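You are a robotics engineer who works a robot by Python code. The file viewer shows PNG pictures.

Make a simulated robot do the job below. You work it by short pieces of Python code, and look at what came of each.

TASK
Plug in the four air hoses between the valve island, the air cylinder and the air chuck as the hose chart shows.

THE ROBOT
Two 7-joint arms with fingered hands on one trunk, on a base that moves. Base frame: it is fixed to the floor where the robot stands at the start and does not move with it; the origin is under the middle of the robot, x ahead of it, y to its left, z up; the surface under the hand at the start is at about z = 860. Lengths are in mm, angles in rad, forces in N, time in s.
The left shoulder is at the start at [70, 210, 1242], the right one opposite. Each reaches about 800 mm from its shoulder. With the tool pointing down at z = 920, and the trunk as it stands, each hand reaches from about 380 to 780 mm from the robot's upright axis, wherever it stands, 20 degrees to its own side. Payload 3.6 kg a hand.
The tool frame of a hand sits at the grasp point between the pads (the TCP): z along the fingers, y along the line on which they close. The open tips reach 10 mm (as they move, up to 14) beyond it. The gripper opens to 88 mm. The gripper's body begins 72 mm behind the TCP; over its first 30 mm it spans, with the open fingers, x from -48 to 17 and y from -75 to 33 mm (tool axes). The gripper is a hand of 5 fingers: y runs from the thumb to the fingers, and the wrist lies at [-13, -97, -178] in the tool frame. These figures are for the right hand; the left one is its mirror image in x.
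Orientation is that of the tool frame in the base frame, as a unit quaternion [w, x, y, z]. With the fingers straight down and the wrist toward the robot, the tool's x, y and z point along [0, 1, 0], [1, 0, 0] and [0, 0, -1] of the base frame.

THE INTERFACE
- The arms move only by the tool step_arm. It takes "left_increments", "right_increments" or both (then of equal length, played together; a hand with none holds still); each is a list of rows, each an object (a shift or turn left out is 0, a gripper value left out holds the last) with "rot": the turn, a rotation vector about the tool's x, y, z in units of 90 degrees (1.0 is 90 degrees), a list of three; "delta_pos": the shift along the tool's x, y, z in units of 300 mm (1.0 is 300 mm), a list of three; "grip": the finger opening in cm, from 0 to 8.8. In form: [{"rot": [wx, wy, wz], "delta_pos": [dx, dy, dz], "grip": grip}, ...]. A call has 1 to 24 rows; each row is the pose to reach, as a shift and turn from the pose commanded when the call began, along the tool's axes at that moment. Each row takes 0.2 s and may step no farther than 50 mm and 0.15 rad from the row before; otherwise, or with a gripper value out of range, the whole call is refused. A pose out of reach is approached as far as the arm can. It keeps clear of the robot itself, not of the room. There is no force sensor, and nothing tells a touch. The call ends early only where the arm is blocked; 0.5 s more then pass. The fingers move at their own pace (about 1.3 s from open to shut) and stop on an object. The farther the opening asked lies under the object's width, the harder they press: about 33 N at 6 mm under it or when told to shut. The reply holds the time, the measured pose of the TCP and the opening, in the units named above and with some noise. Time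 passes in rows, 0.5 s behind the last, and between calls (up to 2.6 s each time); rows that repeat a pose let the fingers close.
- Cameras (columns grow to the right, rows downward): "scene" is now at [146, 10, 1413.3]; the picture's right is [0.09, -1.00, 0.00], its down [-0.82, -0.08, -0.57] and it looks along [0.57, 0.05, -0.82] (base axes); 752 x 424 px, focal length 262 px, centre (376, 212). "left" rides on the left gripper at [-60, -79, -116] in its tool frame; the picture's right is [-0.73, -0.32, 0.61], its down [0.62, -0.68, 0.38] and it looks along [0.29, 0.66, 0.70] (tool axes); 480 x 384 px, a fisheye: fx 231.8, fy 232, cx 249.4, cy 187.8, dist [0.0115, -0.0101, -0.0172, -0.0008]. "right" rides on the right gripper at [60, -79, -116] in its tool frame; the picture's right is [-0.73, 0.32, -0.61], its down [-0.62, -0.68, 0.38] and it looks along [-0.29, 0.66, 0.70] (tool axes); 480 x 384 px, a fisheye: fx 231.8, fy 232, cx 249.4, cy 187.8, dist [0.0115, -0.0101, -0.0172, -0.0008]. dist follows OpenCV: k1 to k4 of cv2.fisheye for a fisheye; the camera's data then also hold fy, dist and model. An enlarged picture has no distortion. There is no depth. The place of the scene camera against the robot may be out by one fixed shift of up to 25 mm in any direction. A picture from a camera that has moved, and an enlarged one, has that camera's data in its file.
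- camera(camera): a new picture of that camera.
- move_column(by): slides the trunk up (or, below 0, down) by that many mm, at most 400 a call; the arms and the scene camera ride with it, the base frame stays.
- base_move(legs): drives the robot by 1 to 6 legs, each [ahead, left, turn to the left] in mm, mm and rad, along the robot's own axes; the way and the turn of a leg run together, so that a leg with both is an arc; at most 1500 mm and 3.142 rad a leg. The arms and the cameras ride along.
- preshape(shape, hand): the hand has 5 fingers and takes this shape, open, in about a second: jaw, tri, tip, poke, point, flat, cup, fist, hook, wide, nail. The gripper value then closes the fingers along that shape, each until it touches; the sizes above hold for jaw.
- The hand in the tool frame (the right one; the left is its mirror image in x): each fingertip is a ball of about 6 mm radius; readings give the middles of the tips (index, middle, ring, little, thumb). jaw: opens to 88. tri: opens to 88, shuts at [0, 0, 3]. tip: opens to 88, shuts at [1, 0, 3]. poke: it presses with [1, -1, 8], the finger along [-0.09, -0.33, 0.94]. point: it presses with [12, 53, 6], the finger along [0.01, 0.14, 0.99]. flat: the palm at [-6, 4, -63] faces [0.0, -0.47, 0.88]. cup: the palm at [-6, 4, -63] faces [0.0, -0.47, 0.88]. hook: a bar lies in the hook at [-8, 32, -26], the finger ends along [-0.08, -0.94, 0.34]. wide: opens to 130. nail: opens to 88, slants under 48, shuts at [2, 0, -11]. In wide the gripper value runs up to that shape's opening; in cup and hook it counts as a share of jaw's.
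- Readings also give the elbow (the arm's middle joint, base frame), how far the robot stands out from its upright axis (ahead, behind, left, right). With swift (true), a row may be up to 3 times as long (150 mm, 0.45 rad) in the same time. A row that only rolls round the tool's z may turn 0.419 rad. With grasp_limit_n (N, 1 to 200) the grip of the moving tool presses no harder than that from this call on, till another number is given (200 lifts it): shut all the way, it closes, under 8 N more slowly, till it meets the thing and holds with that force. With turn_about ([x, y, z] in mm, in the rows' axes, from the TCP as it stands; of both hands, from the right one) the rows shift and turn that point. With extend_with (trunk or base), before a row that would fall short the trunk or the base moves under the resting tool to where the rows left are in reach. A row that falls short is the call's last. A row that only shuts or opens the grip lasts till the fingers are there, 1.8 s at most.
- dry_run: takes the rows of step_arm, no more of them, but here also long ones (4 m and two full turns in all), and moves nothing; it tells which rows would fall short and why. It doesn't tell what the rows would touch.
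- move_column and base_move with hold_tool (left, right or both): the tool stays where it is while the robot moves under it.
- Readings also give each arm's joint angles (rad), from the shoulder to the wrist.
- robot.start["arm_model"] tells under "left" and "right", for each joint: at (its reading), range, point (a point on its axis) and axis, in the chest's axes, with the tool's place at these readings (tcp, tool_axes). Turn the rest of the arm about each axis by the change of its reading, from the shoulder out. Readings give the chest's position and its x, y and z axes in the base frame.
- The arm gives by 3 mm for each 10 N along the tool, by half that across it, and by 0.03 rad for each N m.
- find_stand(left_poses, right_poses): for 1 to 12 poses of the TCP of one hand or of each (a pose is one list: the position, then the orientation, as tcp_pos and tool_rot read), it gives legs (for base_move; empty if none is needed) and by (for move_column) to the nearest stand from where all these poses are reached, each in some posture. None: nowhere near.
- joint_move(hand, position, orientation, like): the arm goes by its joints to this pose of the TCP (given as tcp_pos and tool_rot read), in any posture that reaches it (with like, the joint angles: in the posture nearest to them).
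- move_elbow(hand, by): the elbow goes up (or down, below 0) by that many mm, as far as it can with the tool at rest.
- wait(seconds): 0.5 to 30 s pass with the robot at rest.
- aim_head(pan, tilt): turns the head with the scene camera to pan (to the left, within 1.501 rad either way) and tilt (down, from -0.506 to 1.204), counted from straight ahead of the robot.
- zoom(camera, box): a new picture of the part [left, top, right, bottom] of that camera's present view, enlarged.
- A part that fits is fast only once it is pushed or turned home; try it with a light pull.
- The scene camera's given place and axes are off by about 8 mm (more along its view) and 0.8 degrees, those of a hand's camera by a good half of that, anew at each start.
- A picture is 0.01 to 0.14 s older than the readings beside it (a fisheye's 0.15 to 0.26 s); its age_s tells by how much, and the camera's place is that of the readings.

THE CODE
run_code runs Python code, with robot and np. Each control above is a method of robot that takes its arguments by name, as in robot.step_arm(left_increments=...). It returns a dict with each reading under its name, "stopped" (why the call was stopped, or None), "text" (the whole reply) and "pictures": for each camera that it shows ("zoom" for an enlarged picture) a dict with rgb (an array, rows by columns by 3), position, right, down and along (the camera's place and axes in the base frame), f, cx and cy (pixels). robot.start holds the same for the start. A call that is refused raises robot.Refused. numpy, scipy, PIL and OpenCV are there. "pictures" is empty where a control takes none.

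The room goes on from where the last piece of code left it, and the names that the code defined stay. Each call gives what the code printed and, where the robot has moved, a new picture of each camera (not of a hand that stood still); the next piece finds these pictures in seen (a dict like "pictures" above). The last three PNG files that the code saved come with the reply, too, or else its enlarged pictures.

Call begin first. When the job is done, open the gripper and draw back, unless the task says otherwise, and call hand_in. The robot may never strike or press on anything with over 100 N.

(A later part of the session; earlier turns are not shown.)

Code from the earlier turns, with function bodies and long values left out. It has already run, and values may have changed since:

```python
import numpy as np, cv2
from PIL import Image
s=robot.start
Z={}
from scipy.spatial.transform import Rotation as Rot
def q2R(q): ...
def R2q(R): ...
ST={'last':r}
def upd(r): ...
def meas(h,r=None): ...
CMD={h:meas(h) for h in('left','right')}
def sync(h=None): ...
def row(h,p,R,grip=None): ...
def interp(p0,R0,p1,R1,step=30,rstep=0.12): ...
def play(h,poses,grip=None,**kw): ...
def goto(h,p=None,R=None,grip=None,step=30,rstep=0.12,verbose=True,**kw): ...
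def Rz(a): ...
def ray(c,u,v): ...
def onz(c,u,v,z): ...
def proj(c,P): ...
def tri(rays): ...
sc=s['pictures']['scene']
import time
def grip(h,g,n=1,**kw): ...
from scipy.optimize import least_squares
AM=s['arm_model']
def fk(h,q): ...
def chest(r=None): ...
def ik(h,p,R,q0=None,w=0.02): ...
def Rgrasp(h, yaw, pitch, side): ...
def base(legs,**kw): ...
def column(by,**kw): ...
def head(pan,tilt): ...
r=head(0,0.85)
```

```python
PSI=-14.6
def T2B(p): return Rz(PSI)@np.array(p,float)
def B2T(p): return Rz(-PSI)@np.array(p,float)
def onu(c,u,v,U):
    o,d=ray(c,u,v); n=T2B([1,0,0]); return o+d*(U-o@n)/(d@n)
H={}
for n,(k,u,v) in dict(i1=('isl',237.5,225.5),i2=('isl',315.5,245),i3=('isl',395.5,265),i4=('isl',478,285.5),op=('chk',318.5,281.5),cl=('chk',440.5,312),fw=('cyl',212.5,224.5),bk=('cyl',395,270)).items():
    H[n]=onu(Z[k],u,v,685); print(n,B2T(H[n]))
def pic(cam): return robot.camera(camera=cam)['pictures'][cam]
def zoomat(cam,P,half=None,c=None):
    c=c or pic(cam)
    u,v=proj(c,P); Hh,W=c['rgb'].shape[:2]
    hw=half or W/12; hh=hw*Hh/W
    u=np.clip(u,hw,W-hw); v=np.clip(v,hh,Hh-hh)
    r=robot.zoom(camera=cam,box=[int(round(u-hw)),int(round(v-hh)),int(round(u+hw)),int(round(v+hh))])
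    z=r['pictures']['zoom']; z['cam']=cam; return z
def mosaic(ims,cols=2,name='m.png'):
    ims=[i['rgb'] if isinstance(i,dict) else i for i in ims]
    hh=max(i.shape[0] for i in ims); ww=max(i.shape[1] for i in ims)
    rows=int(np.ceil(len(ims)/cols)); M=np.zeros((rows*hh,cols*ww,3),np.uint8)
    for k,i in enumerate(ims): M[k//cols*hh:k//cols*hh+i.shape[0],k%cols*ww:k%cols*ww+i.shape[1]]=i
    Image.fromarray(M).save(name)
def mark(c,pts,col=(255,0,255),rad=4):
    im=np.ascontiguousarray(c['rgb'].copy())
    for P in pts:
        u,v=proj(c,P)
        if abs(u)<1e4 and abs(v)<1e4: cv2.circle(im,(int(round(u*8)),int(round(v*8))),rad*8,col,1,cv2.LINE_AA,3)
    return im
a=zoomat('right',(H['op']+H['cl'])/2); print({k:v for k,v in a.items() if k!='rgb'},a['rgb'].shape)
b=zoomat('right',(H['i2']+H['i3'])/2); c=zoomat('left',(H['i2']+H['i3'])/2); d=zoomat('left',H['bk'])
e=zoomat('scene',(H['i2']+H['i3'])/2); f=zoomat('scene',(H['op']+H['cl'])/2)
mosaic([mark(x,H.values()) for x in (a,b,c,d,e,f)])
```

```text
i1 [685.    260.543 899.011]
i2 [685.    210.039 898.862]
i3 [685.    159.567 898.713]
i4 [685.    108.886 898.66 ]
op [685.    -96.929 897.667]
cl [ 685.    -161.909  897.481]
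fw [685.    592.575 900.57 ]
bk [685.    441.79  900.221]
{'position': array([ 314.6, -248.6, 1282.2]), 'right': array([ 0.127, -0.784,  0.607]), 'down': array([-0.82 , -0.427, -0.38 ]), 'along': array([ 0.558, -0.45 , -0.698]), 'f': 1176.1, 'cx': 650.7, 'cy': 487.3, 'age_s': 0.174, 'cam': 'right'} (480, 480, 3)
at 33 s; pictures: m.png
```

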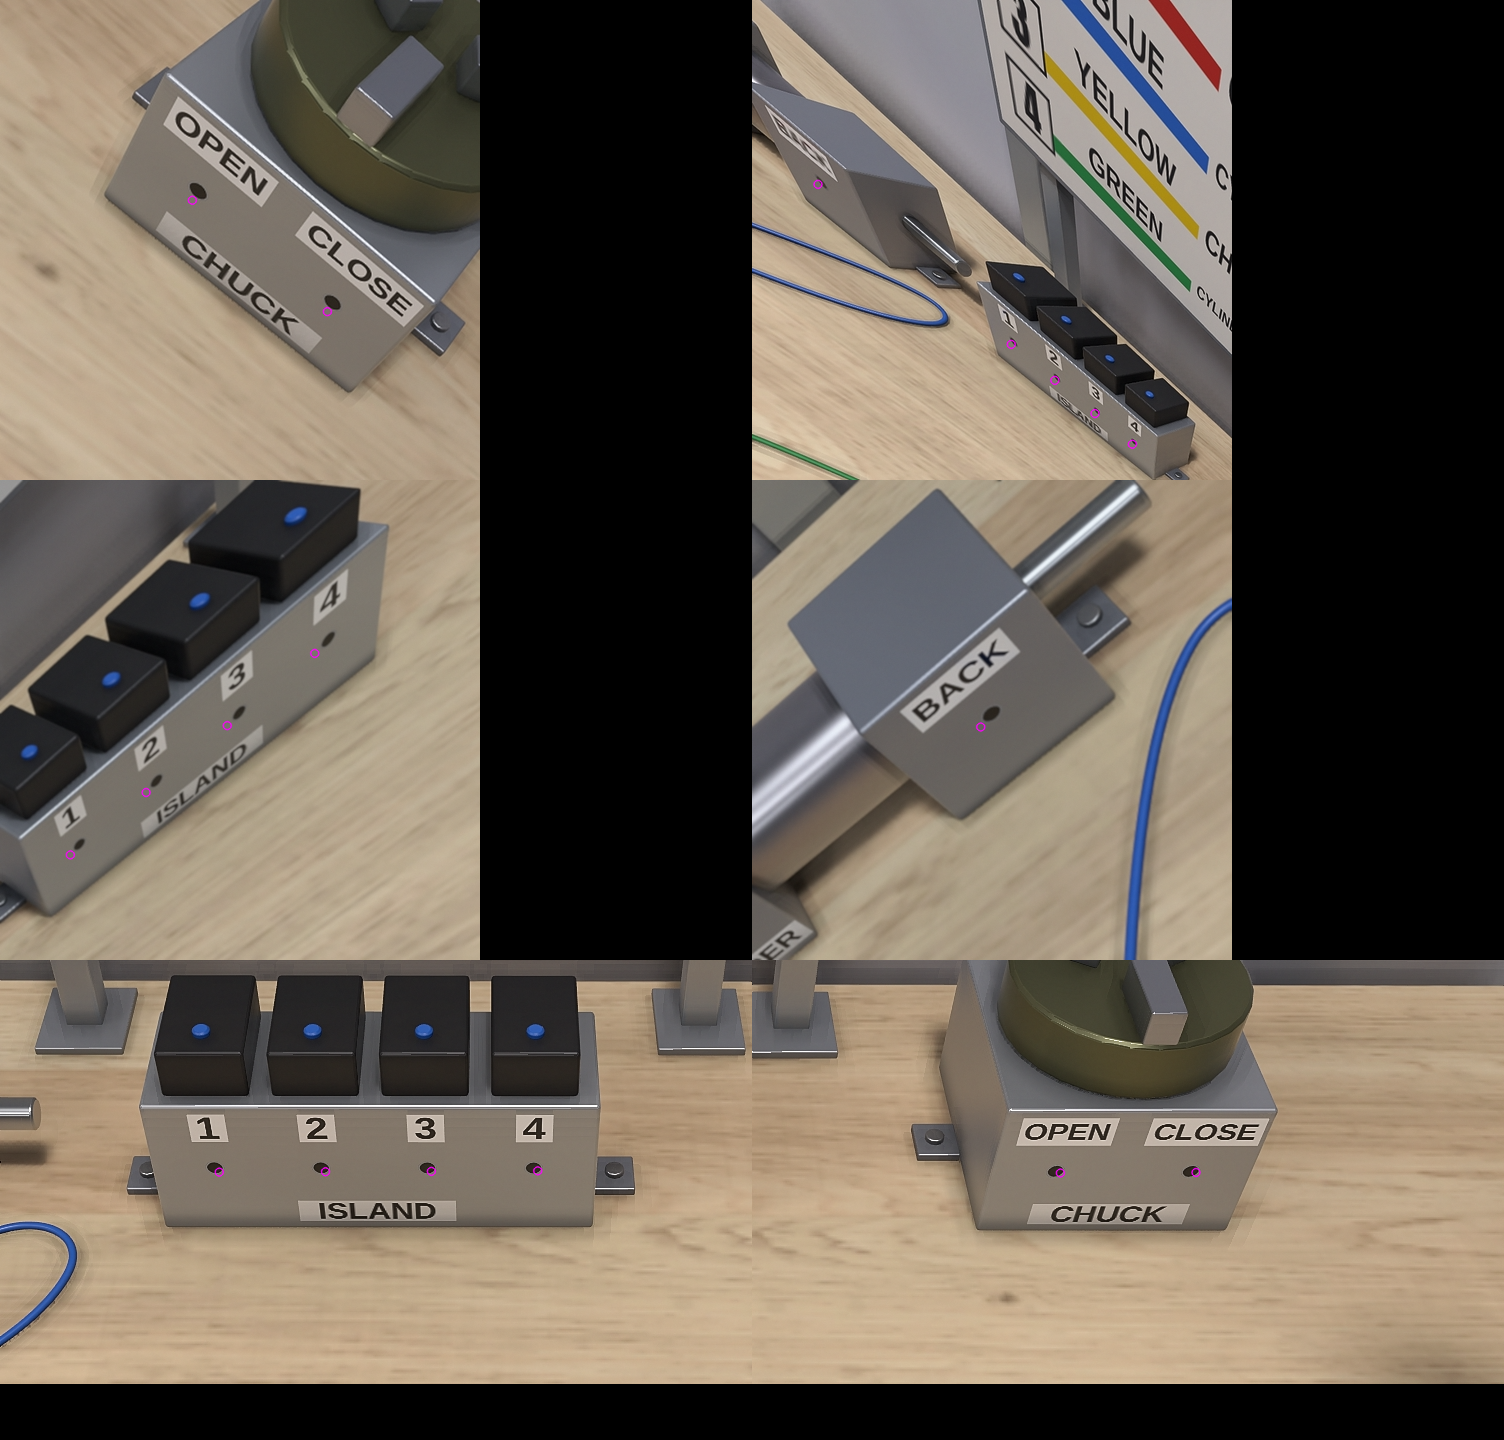

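```python
def RT(h,yawT,pitch,side): return Rgrasp(h,yawT+PSI,pitch,side)
def dry(h,poses):
    r=robot.dry_run(**{h+'_increments':[row(h,p,R) for p,R in poses]})
    return r
def find_hole(z,P,search=9.0):
    g=cv2.cvtColor(z['rgb'],cv2.COLOR_RGB2GRAY).astype(np.float32)
    if (np.array(P)-z['position'])@z['along']<20: return None
    u,v=proj(z,P); Hh,W=g.shape
    ring=np.array([proj(z,P+T2B([0,3.6*np.cos(a),3.6*np.sin(a)])) for a in np.linspace(0,2*np.pi,24,endpoint=False)])
    A=cv2.contourArea(ring.astype(np.float32)); sc_=np.max(np.linalg.norm(ring-[u,v],axis=1))/3.6
    R=int(sc_*(search+5))
    if not(0<=u<W and 0<=v<Hh): return None
    x0,x1,y0,y1=max(0,int(u)-R),min(W,int(u)+R),max(0,int(v)-R),min(Hh,int(v)+R)
    w=cv2.GaussianBlur(g[y0:y1,x0:x1],(0,0),0.7); bg=np.median(w); lo=np.percentile(w,0.7)
    if bg-lo<25: return None
    m=(w<(bg+lo)/2).astype(np.uint8); n,lab,st,cen=cv2.connectedComponentsWithStats(m)
    best=None
    for i in range(1,n):
        x,y,ww,hh,a=st[i]
        if x==0 or y==0 or x+ww==w.shape[1] or y+hh==w.shape[0]: continue
        if not(0.65*A<a<1.45*A): continue
        cs,_=cv2.findContours((lab==i).astype(np.uint8),cv2.RETR_EXTERNAL,cv2.CHAIN_APPROX_NONE)
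        if cv2.contourArea(cs[0])<0.88*cv2.contourArea(cv2.convexHull(cs[0])): continue
        d=np.hypot(cen[i][0]+x0-u,cen[i][1]+y0-v)/sc_
        if d<search and (best is None or d<best[0]): best=(d,cen[i]+[x0,y0]+0.5,a/A)
    return best
OBS=[]
def light(z): return {k:v for k,v in z.items() if k!='rgb'}
def survey(cam,groups=(('i1','i2'),('i3','i4'),('op','cl'),('bk',),('fw',)),store=True):
    c=pic(cam); out=[]; vid=len(set(o['view'] for o in OBS))
    for gnames in groups:
        P=np.mean([H[n] for n in gnames],0); q=P-c['position']; dist=np.linalg.norm(q)
        if q@c['along']/dist<np.cos(np.radians(52)): continue
        u,v=proj(c,P); Hh,W=c['rgb'].shape[:2]
        if not(15<u<W-15 and 15<v<Hh-15): continue
        half=max(W/12,c['f']*52/dist)
        z=zoomat(cam,P,half,c)
        for n in gnames:
            b=find_hole(z,H[n])
            if b is not None:
                out.append((n,round(b[0],1),round(b[2],2)))
                if store: OBS.append(dict(cam=cam,c=light(z),name=n,uv=b[1],view=vid,heading=ST['last']['robot x, y, heading'][2]))
    print(cam,out)
for cam in('scene','left','right'): survey(cam)
pr=[(T2B([480,-150,1040]),RT('right',-60,10,-1)),(T2B([520,-200,1000]),RT('right',0,25,-1)),(T2B([560,40,970]),RT('right',0,25,-1))]
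d=dry('right',pr); print(d.keys()); print(d['text'])
```

```text
scene [('i1', np.float64(2.9), np.float64(0.99)), ('i2', np.float64(2.7), np.float64(0.95)), ('i3', np.float64(2.6), np.float64(0.95)), ('i4', np.float64(2.4), np.float64(0.96)), ('op', np.float64(2.4), np.float64(1.0)), ('cl', np.float64(2.3), np.float64(0.97)), ('bk', np.float64(3.2), np.float64(0.96)), ('fw', np.float64(3.9), np.float64(0.93))]
left [('i1', np.float64(7.1), np.float64(0.92)), ('i2', np.float64(7.3), np.float64(0.95)), ('i3', np.float64(7.5), np.float64(0.93)), ('i4', np.float64(7.4), np.float64(0.98)), ('bk', np.float64(6.1), np.float64(0.89)), ('fw', np.float64(5.5), np.float64(0.86))]
right [('i3', np.float64(2.9), np.float64(0.97)), ('i4', np.float64(3.0), np.float64(0.96)), ('op', np.float64(3.9), np.float64(1.01)), ('cl', np.float64(4.1), np.float64(1.0))]
dict_keys(['stopped', 'text', 'every row is in reach', 'right fingertips at the last pose, as now bent (base frame)', 'pictures'])
every row is in reach
right fingertips at the last pose, as now bent (base frame): [[564.0, -54.0, 968.0], [541.0, -102.0, 1010.0], [549.0, -107.0, 1020.0], [556.0, -108.0, 1029.0], [539.0, -150.0, 969.0]]
at 43 s; pictures: scene, 057_zoom.png, 059_zoom.png, 060_zoom.png
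```

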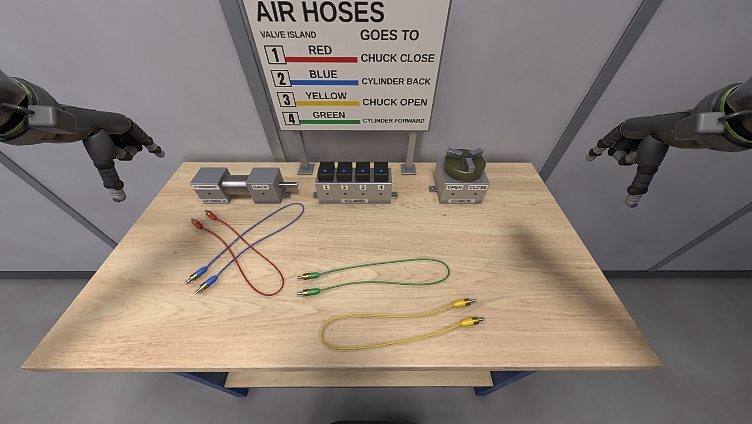

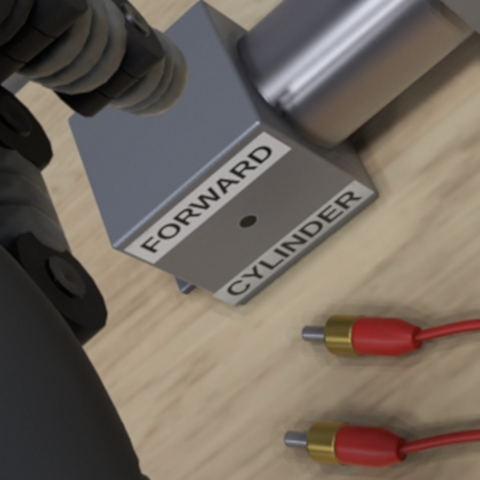

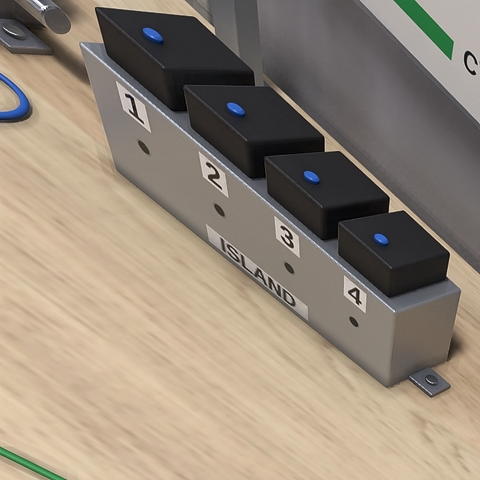

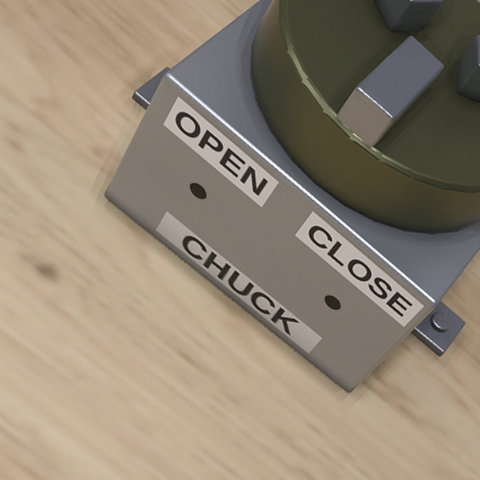

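```python
def go(h,p=None,R=None,**kw):
    p0,R0=CMD[h]; p=p0 if p is None else np.array(p,float); R=R0 if R is None else R
    d=dry(h,interp(p0,R0,p,R,80,0.3)[:24])
    if 'every row is in reach' not in d['text']:
        print('DRY:',d['text']); raise RuntimeError('not in reach')
    r=goto(h,p,R,**kw)
    if r['stopped']: raise RuntimeError('stopped')
    return r
def settle(t=0.5): return upd(robot.wait(seconds=t))
for p,R in [([480,-150,1040],RT('right',-60,10,-1)),([520,-200,1000],RT('right',-20,25,-1)),([560,40,970],RT('right',0,25,-1)),([580,130,950],RT('right',-30,15,-1)),([540,50,1000],RT('right',-85,5,-1))]:
    go('right',T2B(p),R); settle(); survey('right')
mosaic([pic('scene')],1)
```

```text
right at [ 429.3 -266.7 1038.7] err [ 2.61 -0.55 -1.3 ] rot err [0.    0.001 0.004] open 78.1 q [1.988, 1.302, -2.131, 2.155, 1.147, -0.829, 0.431] t 48.0
right [('i1', np.float64(3.7), np.float64(0.98)), ('i2', np.float64(3.8), np.float64(1.0)), ('i3', np.float64(3.8), np.float64(1.0)), ('i4', np.float64(3.9), np.float64(1.0)), ('op', np.float64(4.2), np.float64(1.0)), ('cl', np.float64(4.0), np.float64(1.02))]
right at [ 454.5 -323.7  998.5] err [ 1.705  0.918 -1.5  ] rot err [-0.003 -0.004  0.002] open 78.1 q [1.817, 1.325, -2.11, 1.836, 1.845, -0.531, -1.079] t 53.9
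right [('i1', np.float64(6.4), np.float64(0.98)), ('i2', np.float64(6.2), np.float64(1.0)), ('i3', np.float64(6.0), np.float64(0.99)), ('i4', np.float64(5.8), np.float64(1.0)), ('op', np.float64(5.6), np.float64(1.0)), ('cl', np.float64(5.3), np.float64(1.01)), ('bk', np.float64(6.8), np.float64(0.9)), ('fw', np.float64(8.4), np.float64(0.99))]
right at [550.6 -98.5 969.2] err [-1.4   3.95 -0.8 ] rot err [-0.004  0.     0.004] open 78.1 q [1.663, 0.696, -2.042, 1.707, 1.724, -0.398, -0.845] t 62.1
right [('i4', np.float64(2.8), np.float64(0.96)), ('bk', np.float64(4.5), np.float64(0.86)), ('fw', np.float64(5.7), np.float64(0.97))]
right at [593.6 -19.7 948.4] err [-0.44   0.698 -1.6  ] rot err [-0.006  0.002 -0.002] open 78.1 q [1.585, 0.38, -1.97, 1.553, 1.079, -0.6, 0.367] t 68.3
right [('i1', np.float64(2.8), np.float64(1.02)), ('bk', np.float64(3.2), np.float64(0.95)), ('fw', np.float64(4.0), np.float64(0.9))]
right at [ 533.7  -86.5 1000.1] err [-1.466  1.232  0.1  ] rot err [-0.002  0.     0.003] open 78.1 q [1.621, 0.565, -1.847, 1.902, 0.85, -1.244, 1.41] t 75.3
right [('i1', np.float64(3.9), np.float64(1.01)), ('i2', np.float64(4.2), np.float64(1.01)), ('i3', np.float64(4.5), np.float64(1.01)), ('i4', np.float64(4.7), np.float64(1.01))]
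at 79 s; pictures: scene, right, m.png
```

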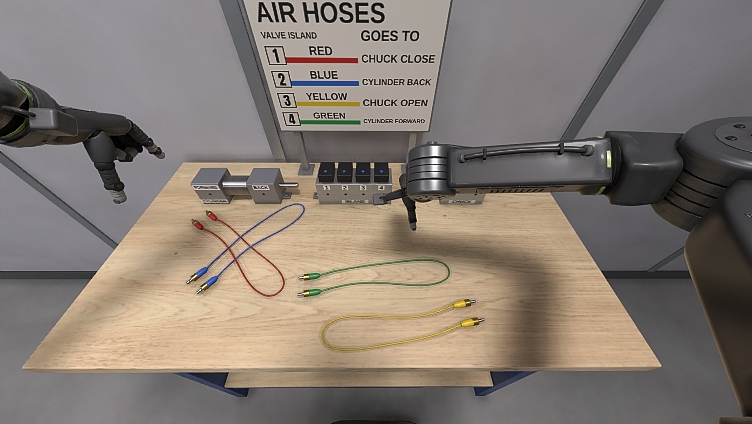

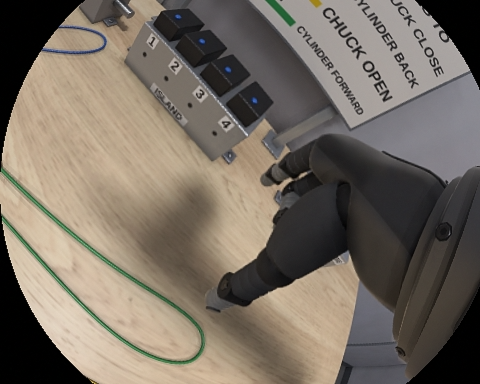

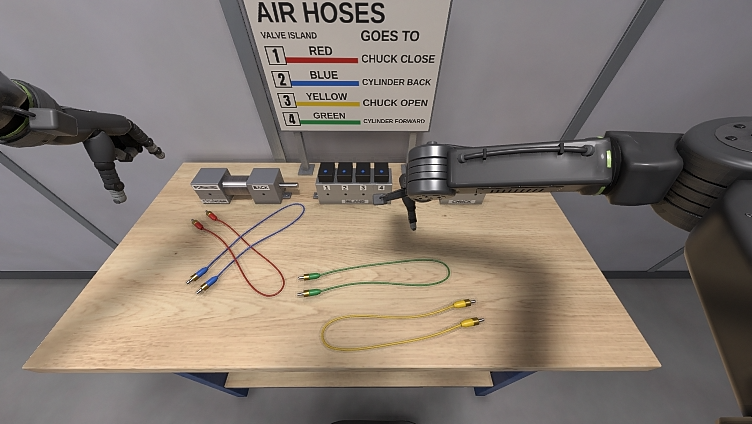

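```python
L=[]
for i in range(8):
    r=settle(); L.append(np.r_[r['right_tcp_pos'],r['right_tool_rot'],r['robot x, y, heading'],r['chest position'],r['right_joint angles']])
L=np.array(L); print(L); print(L.std(0)); print(CMD['right'][0])
go('right',T2B([470,-200,1120]),RT('right',-80,0,-1))
for p,R in [([480,480,1040],RT('left',60,10,-1)),([520,500,1000],RT('left',20,25,-1)),([560,330,980],RT('left',0,25,-1)),([560,180,970],RT('left',30,15,-1)),([540,300,1000],RT('left',85,5,-1)),([560,520,1000],RT('left',100,5,-1))]:
    go('left',T2B(p),R); settle(); survey('left')
Image.fromarray(np.zeros((8,8,3),np.uint8)).save('m.png')
```

```text
[[ 533.7    -86.6   1000.2      0.03     0.761    0.647   -0.034   30.2    126.6     -0.262   36.8    125.4   1244.6      1.623    0.564   -1.847    1.902
     0.852   -1.244    1.41 ]
 [ 533.8    -86.6   1000.2      0.03     0.761    0.647   -0.034   30.2    126.6     -0.262   36.8    125.5   1244.6      1.623    0.564   -1.847    1.902
     0.852   -1.244    1.41 ]
 [ 533.7    -86.6   1000.2      0.03     0.761    0.647   -0.034   30.2    126.6     -0.262   36.8    125.5   1244.6      1.623    0.564   -1.847    1.902
     0.852   -1.244    1.41 ]
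 [ 533.7    -86.6   1000.2      0.03     0.761    0.647   -0.034   30.2    126.6     -0.262   36.8    125.5   1244.6      1.623    0.564   -1.847    1.902
     0.852   -1.244    1.41 ]
 [ 533.7    -86.6   1000.2      0.03     0.761    0.647   -0.034   30.2    126.6     -0.262   36.8    125.4   1244.6      1.623    0.564   -1.847    1.902
     0.852   -1.244    1.41 ]
 [ 533.8    -86.6   1000.2      0.03     0.761    0.647   -0.034   30.2    126.6     -0.262   36.8    125.5   1244.6      1.623    0.564   -1.847    1.902
     0.852   -1.244    1.41 ]
 [ 533.7    -86.6   1000.2      0.03     0.761    0.647   -0.034   30.2    126.6     -0.262   36.8    125.5   1244.6      1.623    0.564   -1.847    1.902
     0.852   -1.244    1.41 ]
 [ 533.7    -86.6   1000.2      0.03     0.761    0.647   -0.034   30.2    126.6     -0.262   36.8    125.4   1244.6      1.623    0.564   -1.847    1.902
     0.852   -1.244    1.41 ]]
[0.043 0.    0.    0.    0.    0.    0.    0.    0.    0.    0.    0.048 0.    0.    0.    0.    0.    0.    0.    0.   ]
[ 535.166  -87.732 1000.   ]
right at [ 402.7 -311.7 1120.6] err [-1.709  0.314  0.6  ] rot err [-0.003 -0.003  0.002] open 78.1 q [1.876, 1.466, -1.7, 2.128, 1.372, -1.133, 0.534] t 91.7
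left at [ 585.1  345.5 1042. ] err [-0.394  1.993  2.   ] rot err [-0.002  0.     0.001] open 86.2 q [0.935, 1.496, -0.983, 2.059, 1.302, -0.911, 0.051] t 94.7
left [('i1', np.float64(7.1), np.float64(0.96)), ('i2', np.float64(7.3), np.float64(0.97)), ('i3', np.float64(7.5), np.float64(0.93)), ('i4', np.float64(7.4), np.float64(0.95)), ('bk', np.float64(6.1), np.float64(0.91))]
left at [ 627.2  353.7 1001.2] err [-2.043  0.921  1.2  ] rot err [-0.006  0.004  0.005] open 86.2 q [0.841, 1.407, -0.984, 1.761, 1.81, -0.766, -1.204] t 101.2
left [('i1', np.float64(6.3), np.float64(0.94)), ('i2', np.float64(6.3), np.float64(0.94)), ('i3', np.float64(6.4), np.float64(0.93)), ('i4', np.float64(6.2), np.float64(0.93)), ('op', np.float64(7.0), np.float64(0.93)), ('cl', np.float64(7.2), np.float64(0.95)), ('bk', np.float64(5.4), np.float64(0.89)), ('fw', np.float64(4.6), np.float64(0.9))]
left at [627.4 178.7 984.5] err [2.3   0.515 4.5  ] rot err [ 0.003 -0.003 -0.001] open 86.2 q [1.012, 0.981, -1.094, 1.686, 1.637, -0.916, -1.208] t 108.1
left [('i1', np.float64(3.3), np.float64(0.98)), ('i2', np.float64(3.3), np.float64(0.97)), ('op', np.float64(3.6), np.float64(0.93)), ('cl', np.float64(3.5), np.float64(0.94))]
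left at [587.9  32.1 972.4] err [ 0.61  -0.929  2.4  ] rot err [-0.001 -0.002 -0.002] open 86.2 q [1.073, 0.599, -1.216, 1.751, 0.927, -1.044, -0.023] t 114.5
left [('i1', np.float64(3.6), np.float64(0.99)), ('i3', np.float64(5.1), np.float64(0.99)), ('i4', np.float64(5.0), np.float64(0.75)), ('op', np.float64(7.5), np.float64(0.98)), ('cl', np.float64(8.0), np.float64(0.99))]
left at [ 597.7  155.2 1000.5] err [-0.484  1.005  0.5  ] rot err [ 0.    -0.001  0.005] open 86.2 q [1.192, 0.864, -1.319, 1.993, 0.735, -1.358, 1.031] t 120.8
left [('i1', np.float64(4.5), np.float64(0.99)), ('i2', np.float64(4.9), np.float64(1.01)), ('i3', np.float64(5.5), np.float64(1.0)), ('i4', np.float64(5.8), np.float64(1.02)), ('fw', np.float64(1.8), np.float64(0.87))]
left at [ 670.3  362.6 1000.1] err [-2.693  0.55   0.1  ] rot err [-0.004  0.002  0.001] open 86.2 q [1.192, 1.237, -1.3, 1.759, 0.922, -1.079, 0.808] t 127.2
left [('bk', np.float64(5.8), np.float64(0.96)), ('fw', np.float64(4.1), np.float64(0.91))]
at 130 s; pictures: scene, right, left, m.png
```

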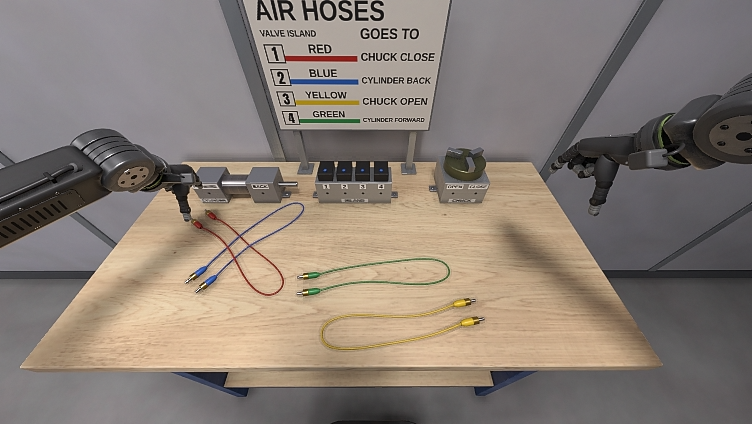

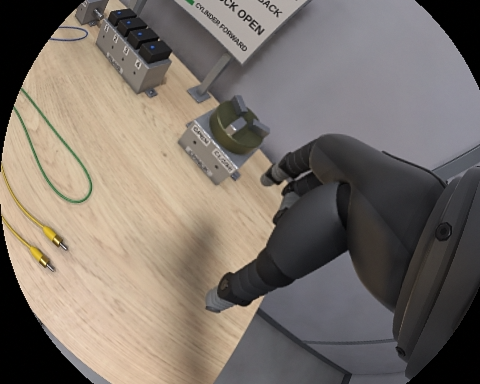

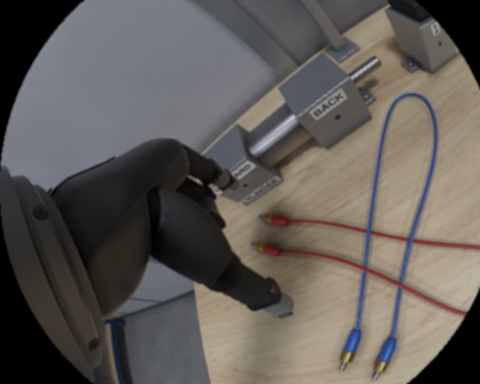

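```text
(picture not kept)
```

```python
names=list(H.keys()); cams=['scene','left','right']
def camR(c):
    M=np.array([c['right'],c['down'],c['along']]).T
    U,_,Vt=np.linalg.svd(M); return U@Vt
def corr(c,x6,extra=None):
    R=camR(c); R2=R@Rot.from_rotvec(x6[3:]).as_matrix(); p=c['position']+R@x6[:3]
    if extra is not None:
        p=p+extra[:3]; R2=Rot.from_rotvec(extra[3:]).as_matrix()@R2
    d=dict(c); d.update(position=p,right=R2[:,0],down=R2[:,1],along=R2[:,2]); return d
def bundle(sig_t=1.2,sig_r=0.002):
    views=sorted(set(o['view'] for o in OBS)); vi={v:i for i,v in enumerate(views)}
    x0=np.r_[np.concatenate([H[n] for n in names]),np.zeros(18),np.zeros(6*len(views))]
    def f(x):
        P=x[:24].reshape(8,3); C=x[24:42].reshape(3,6); V=x[42:].reshape(-1,6); res=[]
        for o in OBS:
            c=corr(o['c'],C[cams.index(o['cam'])],V[vi[o['view']]]); p=P[names.index(o['name'])]
            oo,d=ray(c,*o['uv']); res+=list(np.cross(p-oo,d)/0.15)
        res+=list(C[0,:3]/15)+list(C[0,3:]/0.014)+list((C[1:,:3]/4).ravel())+list((C[1:,3:]/0.008).ravel())
        res+=list((V[:,:3]/sig_t).ravel())+list((V[:,3:]/sig_r).ravel())
        return np.array(res)
    o=least_squares(f,x0,loss='soft_l1',f_scale=2.0,x_scale='jac',max_nfev=25)
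    return o,views
t0=time.time(); o,views=bundle(); print(time.time()-t0)
P=o.x[:24].reshape(8,3); CAL=dict(zip(cams,o.x[24:42].reshape(3,6))); V=o.x[42:].reshape(-1,6)
for n,p in zip(names,P): print(n,B2T(p))
print(CAL); print(np.c_[V[:,:3],V[:,3:]*1000])
e=np.linalg.norm(o.fun[:3*len(OBS)].reshape(-1,3),axis=1)*0.15; print(e.round(2))
cov=np.linalg.inv(o.jac.T@o.jac); print(np.sqrt(np.diag(cov))[:42])
```

```text
24.043590545654297
i1 [683.38  256.502 902.778]
i2 [683.214 206.405 902.734]
i3 [683.051 156.288 902.672]
i4 [682.93  106.219 902.557]
op [682.189 -97.523 902.4  ]
cl [ 682.054 -161.798  902.3  ]
fw [684.046 586.772 903.453]
bk [683.874 436.849 902.985]
{'scene': array([ 1.985, -0.149,  2.224,  0.   ,  0.004, -0.003]), 'left': array([ 0.091, -0.556,  1.766, -0.001, -0.001,  0.   ]), 'right': array([ 0.07 ,  0.872, -0.247, -0.004, -0.004, -0.002])}
[[ 0.006 -0.015 -0.01  -0.093  0.02  -0.007]
 [-0.2    0.308 -0.187 -0.066  0.475  0.524]
 [ 0.187  0.133  0.038  0.467 -0.318 -0.335]
 [-0.247  0.294  0.416  0.116 -0.179  0.952]
 [-0.258  0.036  0.143  0.07   0.001 -2.285]
 [ 0.426 -0.158  0.065 -0.645 -0.062  0.134]
 [ 0.505 -0.348  0.077  0.541 -0.424  0.281]
 [ 0.065  0.33  -0.58  -0.419  0.498  0.781]
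 [-0.193  0.595  0.187 -0.465  0.187  0.639]
 [ 0.033  0.18  -0.504 -0.532  0.565 -0.744]
 [-0.592 -0.606  1.011 -0.496 -0.285 -2.538]
 [ 0.343 -0.303 -1.188  1.716  0.117  1.534]
 [ 0.08  -0.308  0.123  0.59  -0.327  0.144]
 [-0.155 -0.14   0.347 -0.019 -0.112 -0.017]]
[0.02 0.07 0.07 0.14 0.04 0.02 0.02 0.05 0.03 0.02 0.01 0.01 0.02 0.01 0.01 0.03 0.02 0.   0.02 0.04 0.04 0.03 0.03 0.03 0.   0.1  0.02 0.05 0.02 0.03 0.16
 0.13 0.02 0.03 0.02 0.04 0.12 0.08 0.04 0.06 0.08 0.05 0.05 0.04 0.06 0.01 0.04 0.06 0.02 0.01 0.04 0.11 0.06 0.02 0.03 0.02 0.04 0.04 0.04 0.01 0.2  0.3
 0.09 0.   0.01 0.02 0.02 0.04 0.01 0.01 0.01]
[0.826 0.945 2.182 0.827 0.945 2.181 0.858 0.942 2.186 0.912 0.937 2.194 1.29  0.993 2.295 1.431 1.089 2.348 1.537 1.135 2.324 1.081 0.971 2.229 2.353 8.644
 2.75  0.012 0.003 0.003 1.68  1.101 1.844 0.003 0.002 0.002 1.774 1.254 1.903 0.003 0.002 0.002]
at 130 s; pictures: none, as the robot has not moved
```

```python
for n,p in zip(names,P): H[n]=p.copy()
PSI=-14.75
for n in names: print(n,B2T(H[n]))
def cc(z,cam=None):
    d=corr(z,CAL[cam or z['cam']]); d['cam']=cam or z['cam']; return d
y=cc(Z['yel'],'scene'); ZT=862.0
yt=onz(y,500,167,ZT+8); yb=onz(y,326,143,ZT+8); print(B2T(yt),B2T(yb))
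dv=B2T(yt-yb); yawY=np.degrees(np.arctan2(dv[1],dv[0])); print(yawY)
go('left',T2B([480,480,1120]),RT('left',80,0,-1))
G=yt+(yb-yt)/np.linalg.norm(yb-yt)*33
Rg=RT('right',yawY,30,-1)
print(dry('right',[(G+[0,0,150],Rg),(G+[0,0,60],Rg),(G,Rg)])['text'])
c0,Rc=chest(); print(ik('right',Rc.T@(G-c0),Rc.T@Rg))
```

```text
i1 [682.707 258.29  902.778]
i2 [682.671 208.193 902.734]
i3 [682.639 158.075 902.672]
i4 [682.65  108.006 902.557]
op [682.442 -95.736 902.4  ]
cl [ 682.475 -160.012  902.3  ]
fw [682.507 588.561 903.453]
bk [682.728 438.638 902.985]
[387.371 -94.56  870.   ] [376.765 -44.606 870.   ]
-78.01373320250667
left at [ 586.1  343.9 1122.4] err [-0.291  1.927  2.4  ] rot err [-0.004  0.002  0.004] open 86.2 q [1.33, 1.473, -1.121, 2.044, 1.391, -1.175, 0.433] t 134.6
right hand would fall short: row 1, 2, 3 (row 1: joint 4, 6 at its end (1 is at the shoulder); short by 79.0 mm and 0.227 rad; another posture of the arm reaches the last pose; with extend_with the robot looks for a place from which the rows are in reach)
right fingertips at the last pose, as now bent (base frame): [[401.0, -160.0, 868.0], [349.0, -143.0, 908.0], [346.0, -151.0, 920.0], [346.0, -157.0, 929.0], [302.0, -155.0, 869.0]]
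(array([ 1.687,  0.469, -2.566,  2.283,  0.43 , -1.414,  1.846]), np.float64(1.958966882073216), np.float64(0.0834451481037033), np.float64(4.440892098500626e-16))
at 135 s; pictures: scene, left
```

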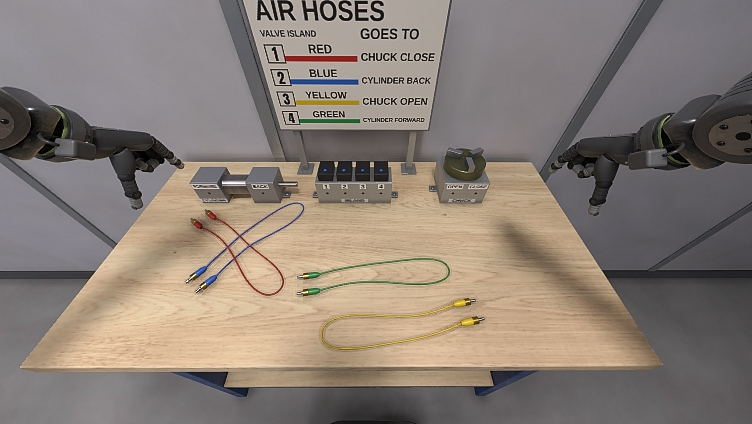

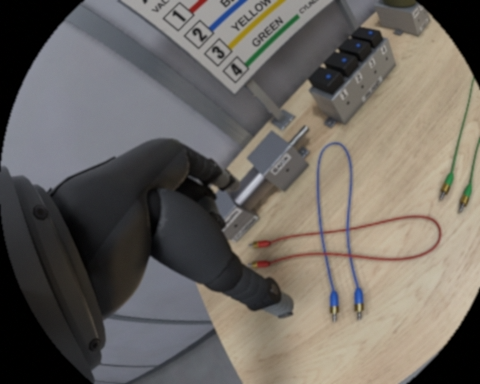

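```python
def margin(h,stand,p,R):
    u,v,hd,dz=stand; c=T2B([u+4,v,1243+dz]); Rc=Rz(PSI+hd)
    q,ep,er,mg=ik(h,Rc.T@(p-c),Rc.T@R)
    return mg if (ep<0.5 and er<0.005) else -1
def table(h,poses,us,vs,hds=(0,),dzs=(0,)):
    for hd in hds:
      for dz in dzs:
        print('hd',hd,'dz',dz,'v',vs)
        for u in us:
            print('  u',u,' | '.join(' '.join('%4.2f'%m if m>=0 else ' -- ' for m in [margin(h,(u,v,hd,dz),p,R) for p,R in poses]) for v in vs))
ins=lambda h,n,pitch=30:(H[n]-T2B([22,0,0]),RT(h,0,pitch,-1))
table('right',[(G+[0,0,80],Rg),(G,Rg),ins('right','i3'),ins('right','op')],(-150,-75,0),(100,200,300,400),dzs=(-60,40))
```

```text
hd 0 dz -60 v (100, 200, 300, 400)
  u -150 0.18 0.15  --   --  | 0.16 0.18  --   --  | 0.27 0.34  --   --  | 0.46 0.58  --   -- 
  u -75 0.09 0.05  --   --  | 0.06 0.04  --   --  | 0.19 0.27 0.30  --  | 0.39 0.50  --   -- 
  u 0  --   --  0.56 0.54 |  --   --  0.64 0.41 |  --  0.10 0.59 0.18 | 0.17 0.29 0.50  -- 
hd 0 dz 40 v (100, 200, 300, 400)
  u -150 0.15 0.14  --   --  | 0.18 0.24  --   --  | 0.36 0.46  --   --  | 0.60 0.73  --   -- 
  u -75 0.05 0.03  --   --  | 0.05 0.09  --   --  | 0.29 0.38  --   --  | 0.54 0.69  --   -- 
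  u 0  --   --  0.42 0.61 |  --  0.09 0.69 0.52 | 0.15 0.33 0.67  --  | 0.33 0.53 0.50  --
at 135 s; pictures: none, as the robot has not moved
```

```python
def where():
    x,y,a=ST['last']['robot x, y, heading']; p=B2T([x,y,0]); return p[0],p[1],np.degrees(a)-PSI,ST['last']['chest position'][2]-1243
def stand(u,v,hd=0,dz=None,**kw):
    u0,v0,h0,z0=where()
    if dz is not None and dz-z0>8: column(dz-z0,**kw)
    d=Rz(-h0)@np.array([u-u0,v-v0,0]); legs=[]
    if np.hypot(*d[:2])>8: legs.append([float(d[0]),float(d[1]),0])
    if abs(hd-h0)>1.5: legs.append([0,0,float(np.radians(hd-h0))])
    if legs: base(legs,**kw)
    if dz is not None and dz-z0<-8: column(dz-z0,**kw)
    print('stand',np.round(where(),1))
stand(-15,310,0,25)
go('right',G+[0,0,70],Rg,grip=3.2)
head(-0.5,0.95)
a=cc(zoomat('right',G,70)); b=cc(zoomat('scene',G))
mosaic([mark(a,[yt,yb,G]),mark(b,[yt,yb,G])])
```

```text
column [35.1, 124.2, 1266.9] None
base [67.3, 300.9, -0.259] None chest [70.3, 300.1, 1267.8] t 140.9
stand [-11.5 308.1  -0.1  24.8]
right at [ 351.4 -159.3  938.5] err [-0.721 -2.192 -1.5  ] rot err [-0.    -0.005 -0.002] open 31.9 q [1.384, 1.471, -2.075, 2.334, 0.129, -1.115, 1.031] t 144.3
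at 146 s; pictures: scene, right, left, m.png
```

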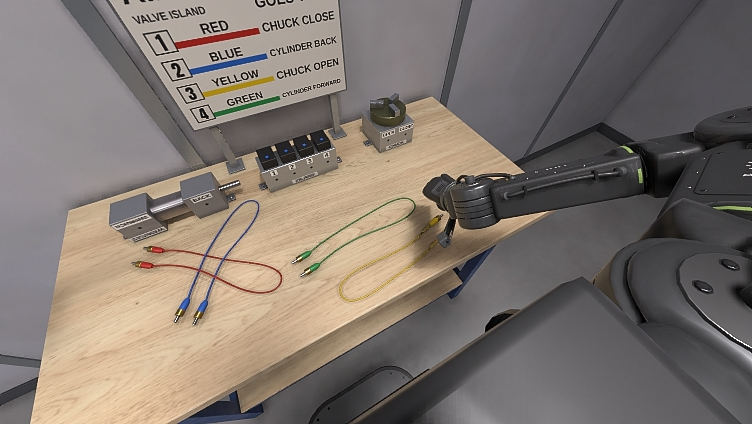

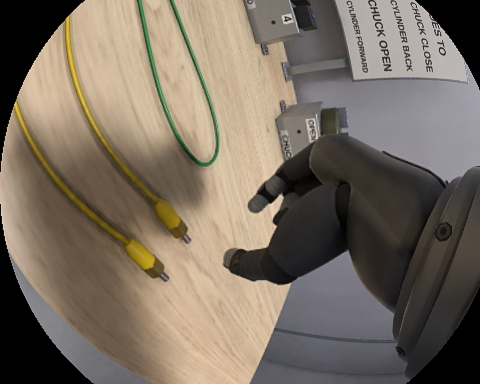

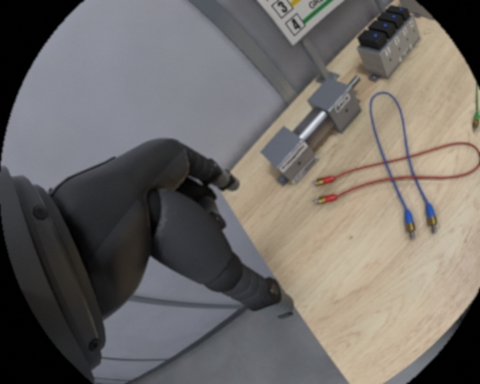

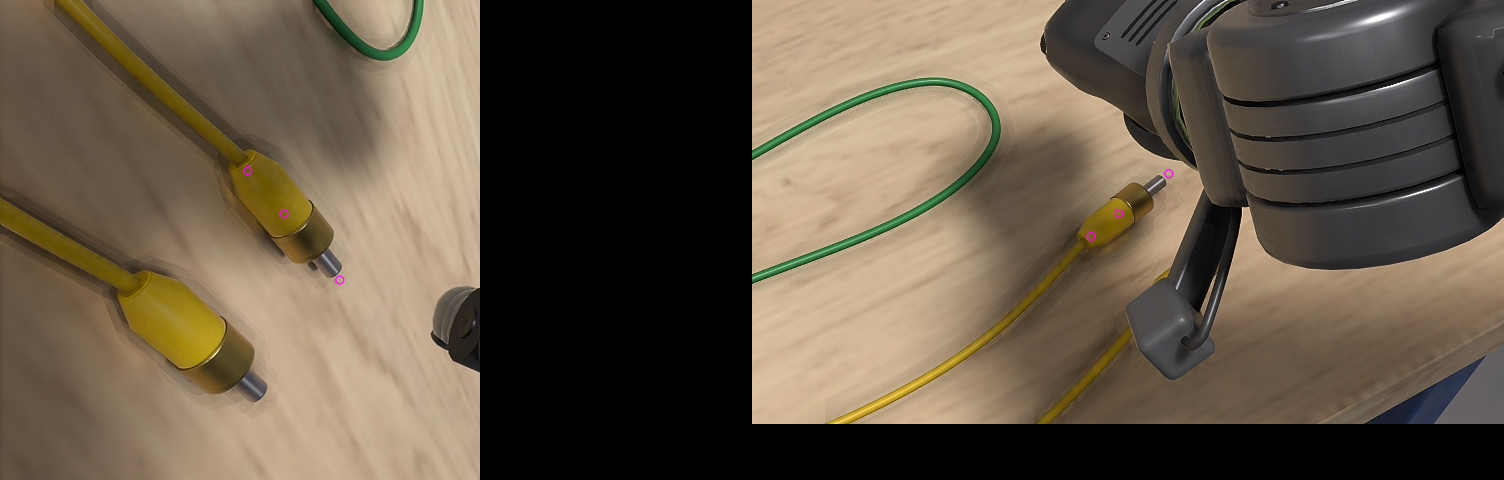

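```python
from scipy.ndimage import map_coordinates
PRO=dict(rp=3.0,lp=12.0,rc=8.0,lc=24.0,rb=7.6,lb=41.0,rt=4.0,lt=50.0)
def projN(c,X):
    q=X-c['position']; z=q@c['along']
    return np.c_[c['cx']+c['f']*(q@c['right'])/z,c['cy']+c['f']*(q@c['down'])/z]
def feats(c,tip,d,pr,parts):
    # returns 3D edge points and 3D tangents; d points forward (out of the tip)
    C=c['position']; w=C-tip; wa=w@d; wp=w-wa*d; L=np.linalg.norm(wp); e1=wp/L; e2=np.cross(d,e1)
    X=[];Tn=[]
    def side(s0,s1,r0,r1,n):
        k=(r1-r0)/(s1-s0)
        for t in np.linspace(0.12,0.88,n):
            s_=s0+(s1-s0)*t; r=r0+(r1-r0)*t
            cs=np.clip((r-k*(wa+s_))/L,-1,1); sn=np.sqrt(1-cs*cs)
            for sg in(1,-1):
                nn=cs*e1+sg*sn*e2; X.append(tip-d*s_+r*nn); Tn.append(-d+k*nn)
    def arc(s_,r,n,span=65):
        for a in np.radians(np.linspace(-span,span,n)):
            X.append(tip-d*s_+r*(np.cos(a)*e1+np.sin(a)*e2)); Tn.append(-np.sin(a)*e1+np.cos(a)*e2)
    if 'pin' in parts: side(0,pr['lp']*0.6,pr['rp'],pr['rp'],5)
    if 'col' in parts: side(pr['lp'],pr['lc'],pr['rc'],pr['rc'],7)
    if 'body' in parts: side(pr['lc']+2,pr['lb'],pr['rb'],pr['rb'],8)
    if 'tap' in parts: side(pr['lb'],pr['lt'],pr['rb'],pr['rt'],5)
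    if 'tip' in parts: arc(0,pr['rp'],5,50)
    if 'rim' in parts: arc(pr['lp'],pr['rc'],9)
    if 'seam' in parts: arc(pr['lc'],pr['rc'],9)
    if 'rear' in parts: arc(pr['lt'],pr['rt'],5,60)
    return np.array(X),np.array(Tn)
ALL=('pin','col','body','tap','tip','rim','seam')
def edges(c,X,Tn,rng_mm):
    if 'lab' not in c: c['lab']=cv2.GaussianBlur(cv2.cvtColor(c['rgb'],cv2.COLOR_RGB2LAB).astype(np.float32)*np.array([0.5,1.5,1.5],np.float32),(0,0),0.9)
    uv=projN(c,X); t=projN(c,X+0.1*Tn)-uv; t/=np.linalg.norm(t,axis=1)[:,None]; n=np.c_[-t[:,1],t[:,0]]
    sc_=c['f']/((X.mean(0)-c['position'])@c['along']); R=max(2.5,rng_mm*sc_)
    ks=np.arange(-R,R+0.01,0.25); pts=uv[:,None,:]+ks[None,:,None]*n[:,None,:]-0.5
    prof=np.stack([np.mean([map_coordinates(c['lab'][...,ch],[pts[...,1]+j*t[:,None,1],pts[...,0]+j*t[:,None,0]],order=1,mode='nearest') for j in(-1,0,1)],0) for ch in range(3)],-1)
    g=np.linalg.norm(prof[:,4:]-prof[:,:-4],axis=-1); kk=ks[2:-2]
    i=np.argmax(g*np.exp(-0.5*(kk/(R*0.9))**2),1); gm=g[np.arange(len(i)),i]
    Hh,W=c['rgb'].shape[:2]
    ok=(gm>2.0)&(i>0)&(i<len(kk)-1)&(uv[:,0]>3)&(uv[:,0]<W-3)&(uv[:,1]>3)&(uv[:,1]<Hh-3)
    return uv+kk[i][:,None]*n,n,ok,sc_
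def fitplug(views,tip,d,parts=None,free=(),rngs=(3,2,1.2,0.8,0.6),prior=None):
    pr=dict(PRO); parts=parts or [ALL]*len(views); tip=np.array(tip,float); d=np.array(d,float)/np.linalg.norm(d)
    for rg in rngs:
        E=[edges(c,*feats(c,tip,d,pr,pa),rg) for c,pa in zip(views,parts)]
        a1=np.cross(d,[0.1,0.2,1]); a1/=np.linalg.norm(a1); a2=np.cross(d,a1); mid=tip-25*d
        def unp(x):
            dd=d+(x[3]*a1+x[4]*a2)/25; dd/=np.linalg.norm(dd); p2=dict(pr)
            for k,v in zip(free,x[5:]): p2[k]+=v
            return mid+x[:3]+25*dd,dd,p2
        def f(x):
            tt,dd,p2=unp(x); res=[]
            for c,pa,(e,n,ok,sc_) in zip(views,parts,E):
                X,_=feats(c,tt,dd,p2,pa); res.append((((projN(c,X)-e)*n).sum(1)/sc_)[ok])
            if prior: res.append(np.atleast_1d(prior(tt,dd)))
            return np.r_[np.concatenate(res),0.01*x]
        o=least_squares(f,np.zeros(5+len(free)),loss='cauchy',f_scale=max(0.15,rg/4))
        tip,d,pr=unp(o.x)
    return tip,d,pr,float(np.median(np.abs(o.fun)))
def overlay(c,tip,d,pr=None,parts=ALL+('rear',),pts=(),crop=None,scale=2):
    pr=pr or PRO; X,_=feats(c,tip,d,pr,parts); uv=projN(c,X)
    im=cv2.resize(c['rgb'],None,fx=scale,fy=scale,interpolation=cv2.INTER_CUBIC)
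    for u,v in uv*scale-0.5:
        if abs(u)<1e4 and abs(v)<1e4: cv2.circle(im,(int(u*8),int(v*8)),10,(255,0,255),-1,cv2.LINE_AA,3)
    for P in pts:
        u,v=proj(c,P)*scale-0.5; cv2.drawMarker(im,(int(round(u)),int(round(v))),(0,255,255),cv2.MARKER_CROSS,14,1)
    if crop:
        u,v=(uv.mean(0)*scale).astype(int); h2=crop//2
        u=np.clip(u,h2,im.shape[1]-h2); v=np.clip(v,h2,im.shape[0]-h2); im=im[v-h2:v+h2,u-h2:u+h2]
    return im
t1,_=tri([ray(a,334,272),ray(b,1161-752,179)]); t2,_=tri([ray(a,243,160),ray(b,1085-752,242)]); print(B2T(t1),B2T(t2),np.linalg.norm(t1-t2))
a2=cc(zoomat('right',G,40))
vs=[a2,b]
tip,d,pr,e=fitplug(vs,t1,t1-t2,free=('rp','lp','rc','lc','rb','rt','lb'))
print(B2T(tip),B2T(d),pr,e)
mosaic([overlay(c,tip,d,pr,crop=640) for c in vs])
```

```text
[384.892 -88.247 872.814] [372.838 -38.045 875.832] 51.71727168421326
[383.156 -86.146 875.054] [ 0.175 -0.983  0.046] {'rp': np.float64(2.8873700099203723), 'lp': np.float64(12.619253127292199), 'rc': np.float64(7.265773417581198), 'lc': np.float64(15.171079205399126), 'rb': np.float64(6.743704826630519), 'lb': np.float64(39.34890233949444), 'rt': np.float64(3.0615800348507043), 'lt': 50.0} 0.06482392087691
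at 146 s; pictures: m.png
```

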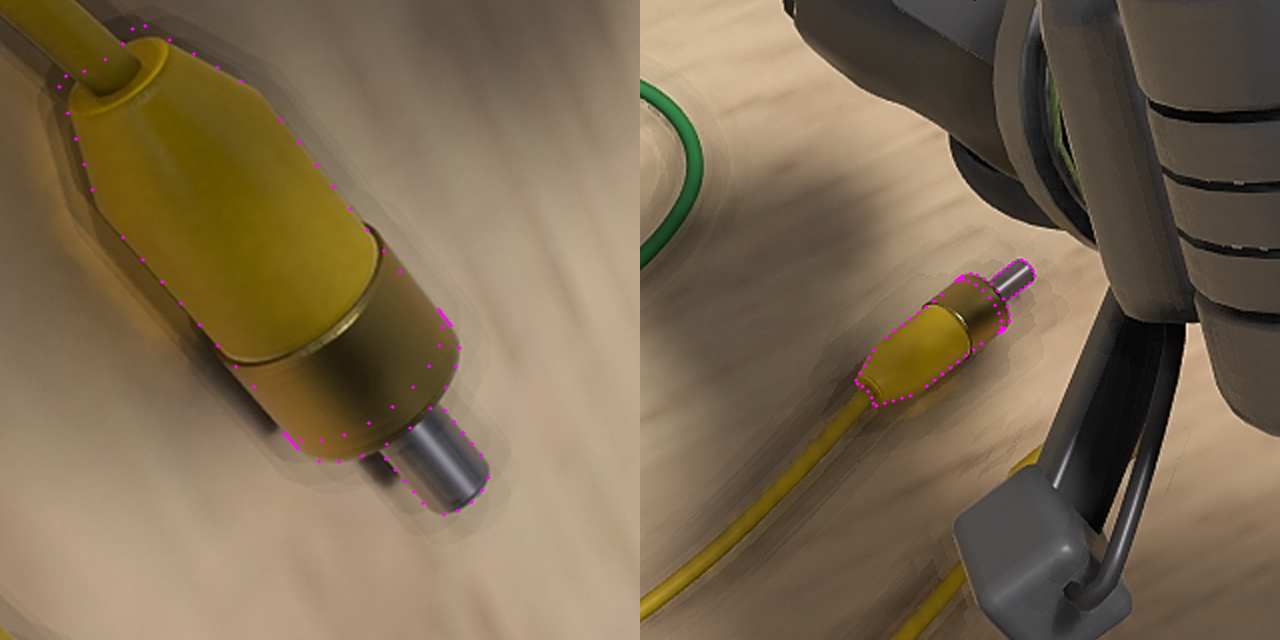

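```python
PRO=dict(rp=3.0,lp=12.3,rc=7.8,lc=24.5,rb=7.3,lb=42.0,rt=4.2,lt=50.5)
FULL=ALL+('rear',)
for k,(u0,v0,u1,v1) in [('yel',(500,167,326,143)),('yel',(508,304,328,277)),('grn',(232,143,372,163)),('grn',(196,237,340,260))]:
    c=cc(Z[k],'scene'); t0=onz(c,u0,v0,870); t1=onz(c,u1,v1,870)
    tp,dd,pr,e=fitplug([c],t0,t0-t1,parts=[FULL],free=('rp','lp','rc','lc','rb','rt','lb','lt'),rngs=(1.2,0.8,0.6,0.6),prior=lambda t,d:[(t[2]-870)*3,d[2]*100])
    print(B2T(tp),B2T(dd),{k:round(float(v),2) for k,v in pr.items()},e)
o1=overlay(c,tp,dd,pr,crop=640,scale=3)
t0=onz(a,334,272,870); t1=onz(a,243,160,870)
tp,dd,pr,e=fitplug([a2],t0,t0-t1,parts=[FULL],rngs=(1.5,1.2,0.8,0.6,0.6))
print(B2T(tp),B2T(dd),e)
mosaic([o1,overlay(a2,tp,dd,pr,crop=640)])
```

```text
[386.87  -93.612 870.   ] [ 0.198 -0.98  -0.   ] {'rp': 2.97, 'lp': 10.92, 'rc': 7.37, 'lc': 21.71, 'rb': 6.86, 'lb': 41.91, 'rt': 3.8, 'lt': 50.08} 0.005358529882945496
[ 347.428 -101.235  870.   ] [ 0.194 -0.981 -0.   ] {'rp': 2.96, 'lp': 9.69, 'rc': 7.39, 'lc': 23.13, 'rb': 6.93, 'lb': 41.81, 'rt': 3.85, 'lt': 50.23} 0.008894539666688392
[439.943 300.833 870.   ] [-0.184  0.983 -0.   ] {'rp': 3.93, 'lp': 12.02, 'rc': 8.11, 'lc': 22.53, 'rb': 6.86, 'lb': 41.28, 'rt': 3.69, 'lt': 49.4} 0.05870900531956948
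[400.877 294.509 870.   ] [-0.16   0.987 -0.   ] {'rp': 3.8, 'lp': 4.05, 'rc': 8.04, 'lc': 23.59, 'rb': 7.56, 'lb': 42.09, 'rt': 3.19, 'lt': 49.44} 0.050791314801470366
[392.036 -94.504 862.774] [ 0.194 -0.981  0.014] 0.02444118889703019
at 146 s; pictures: m.png
```

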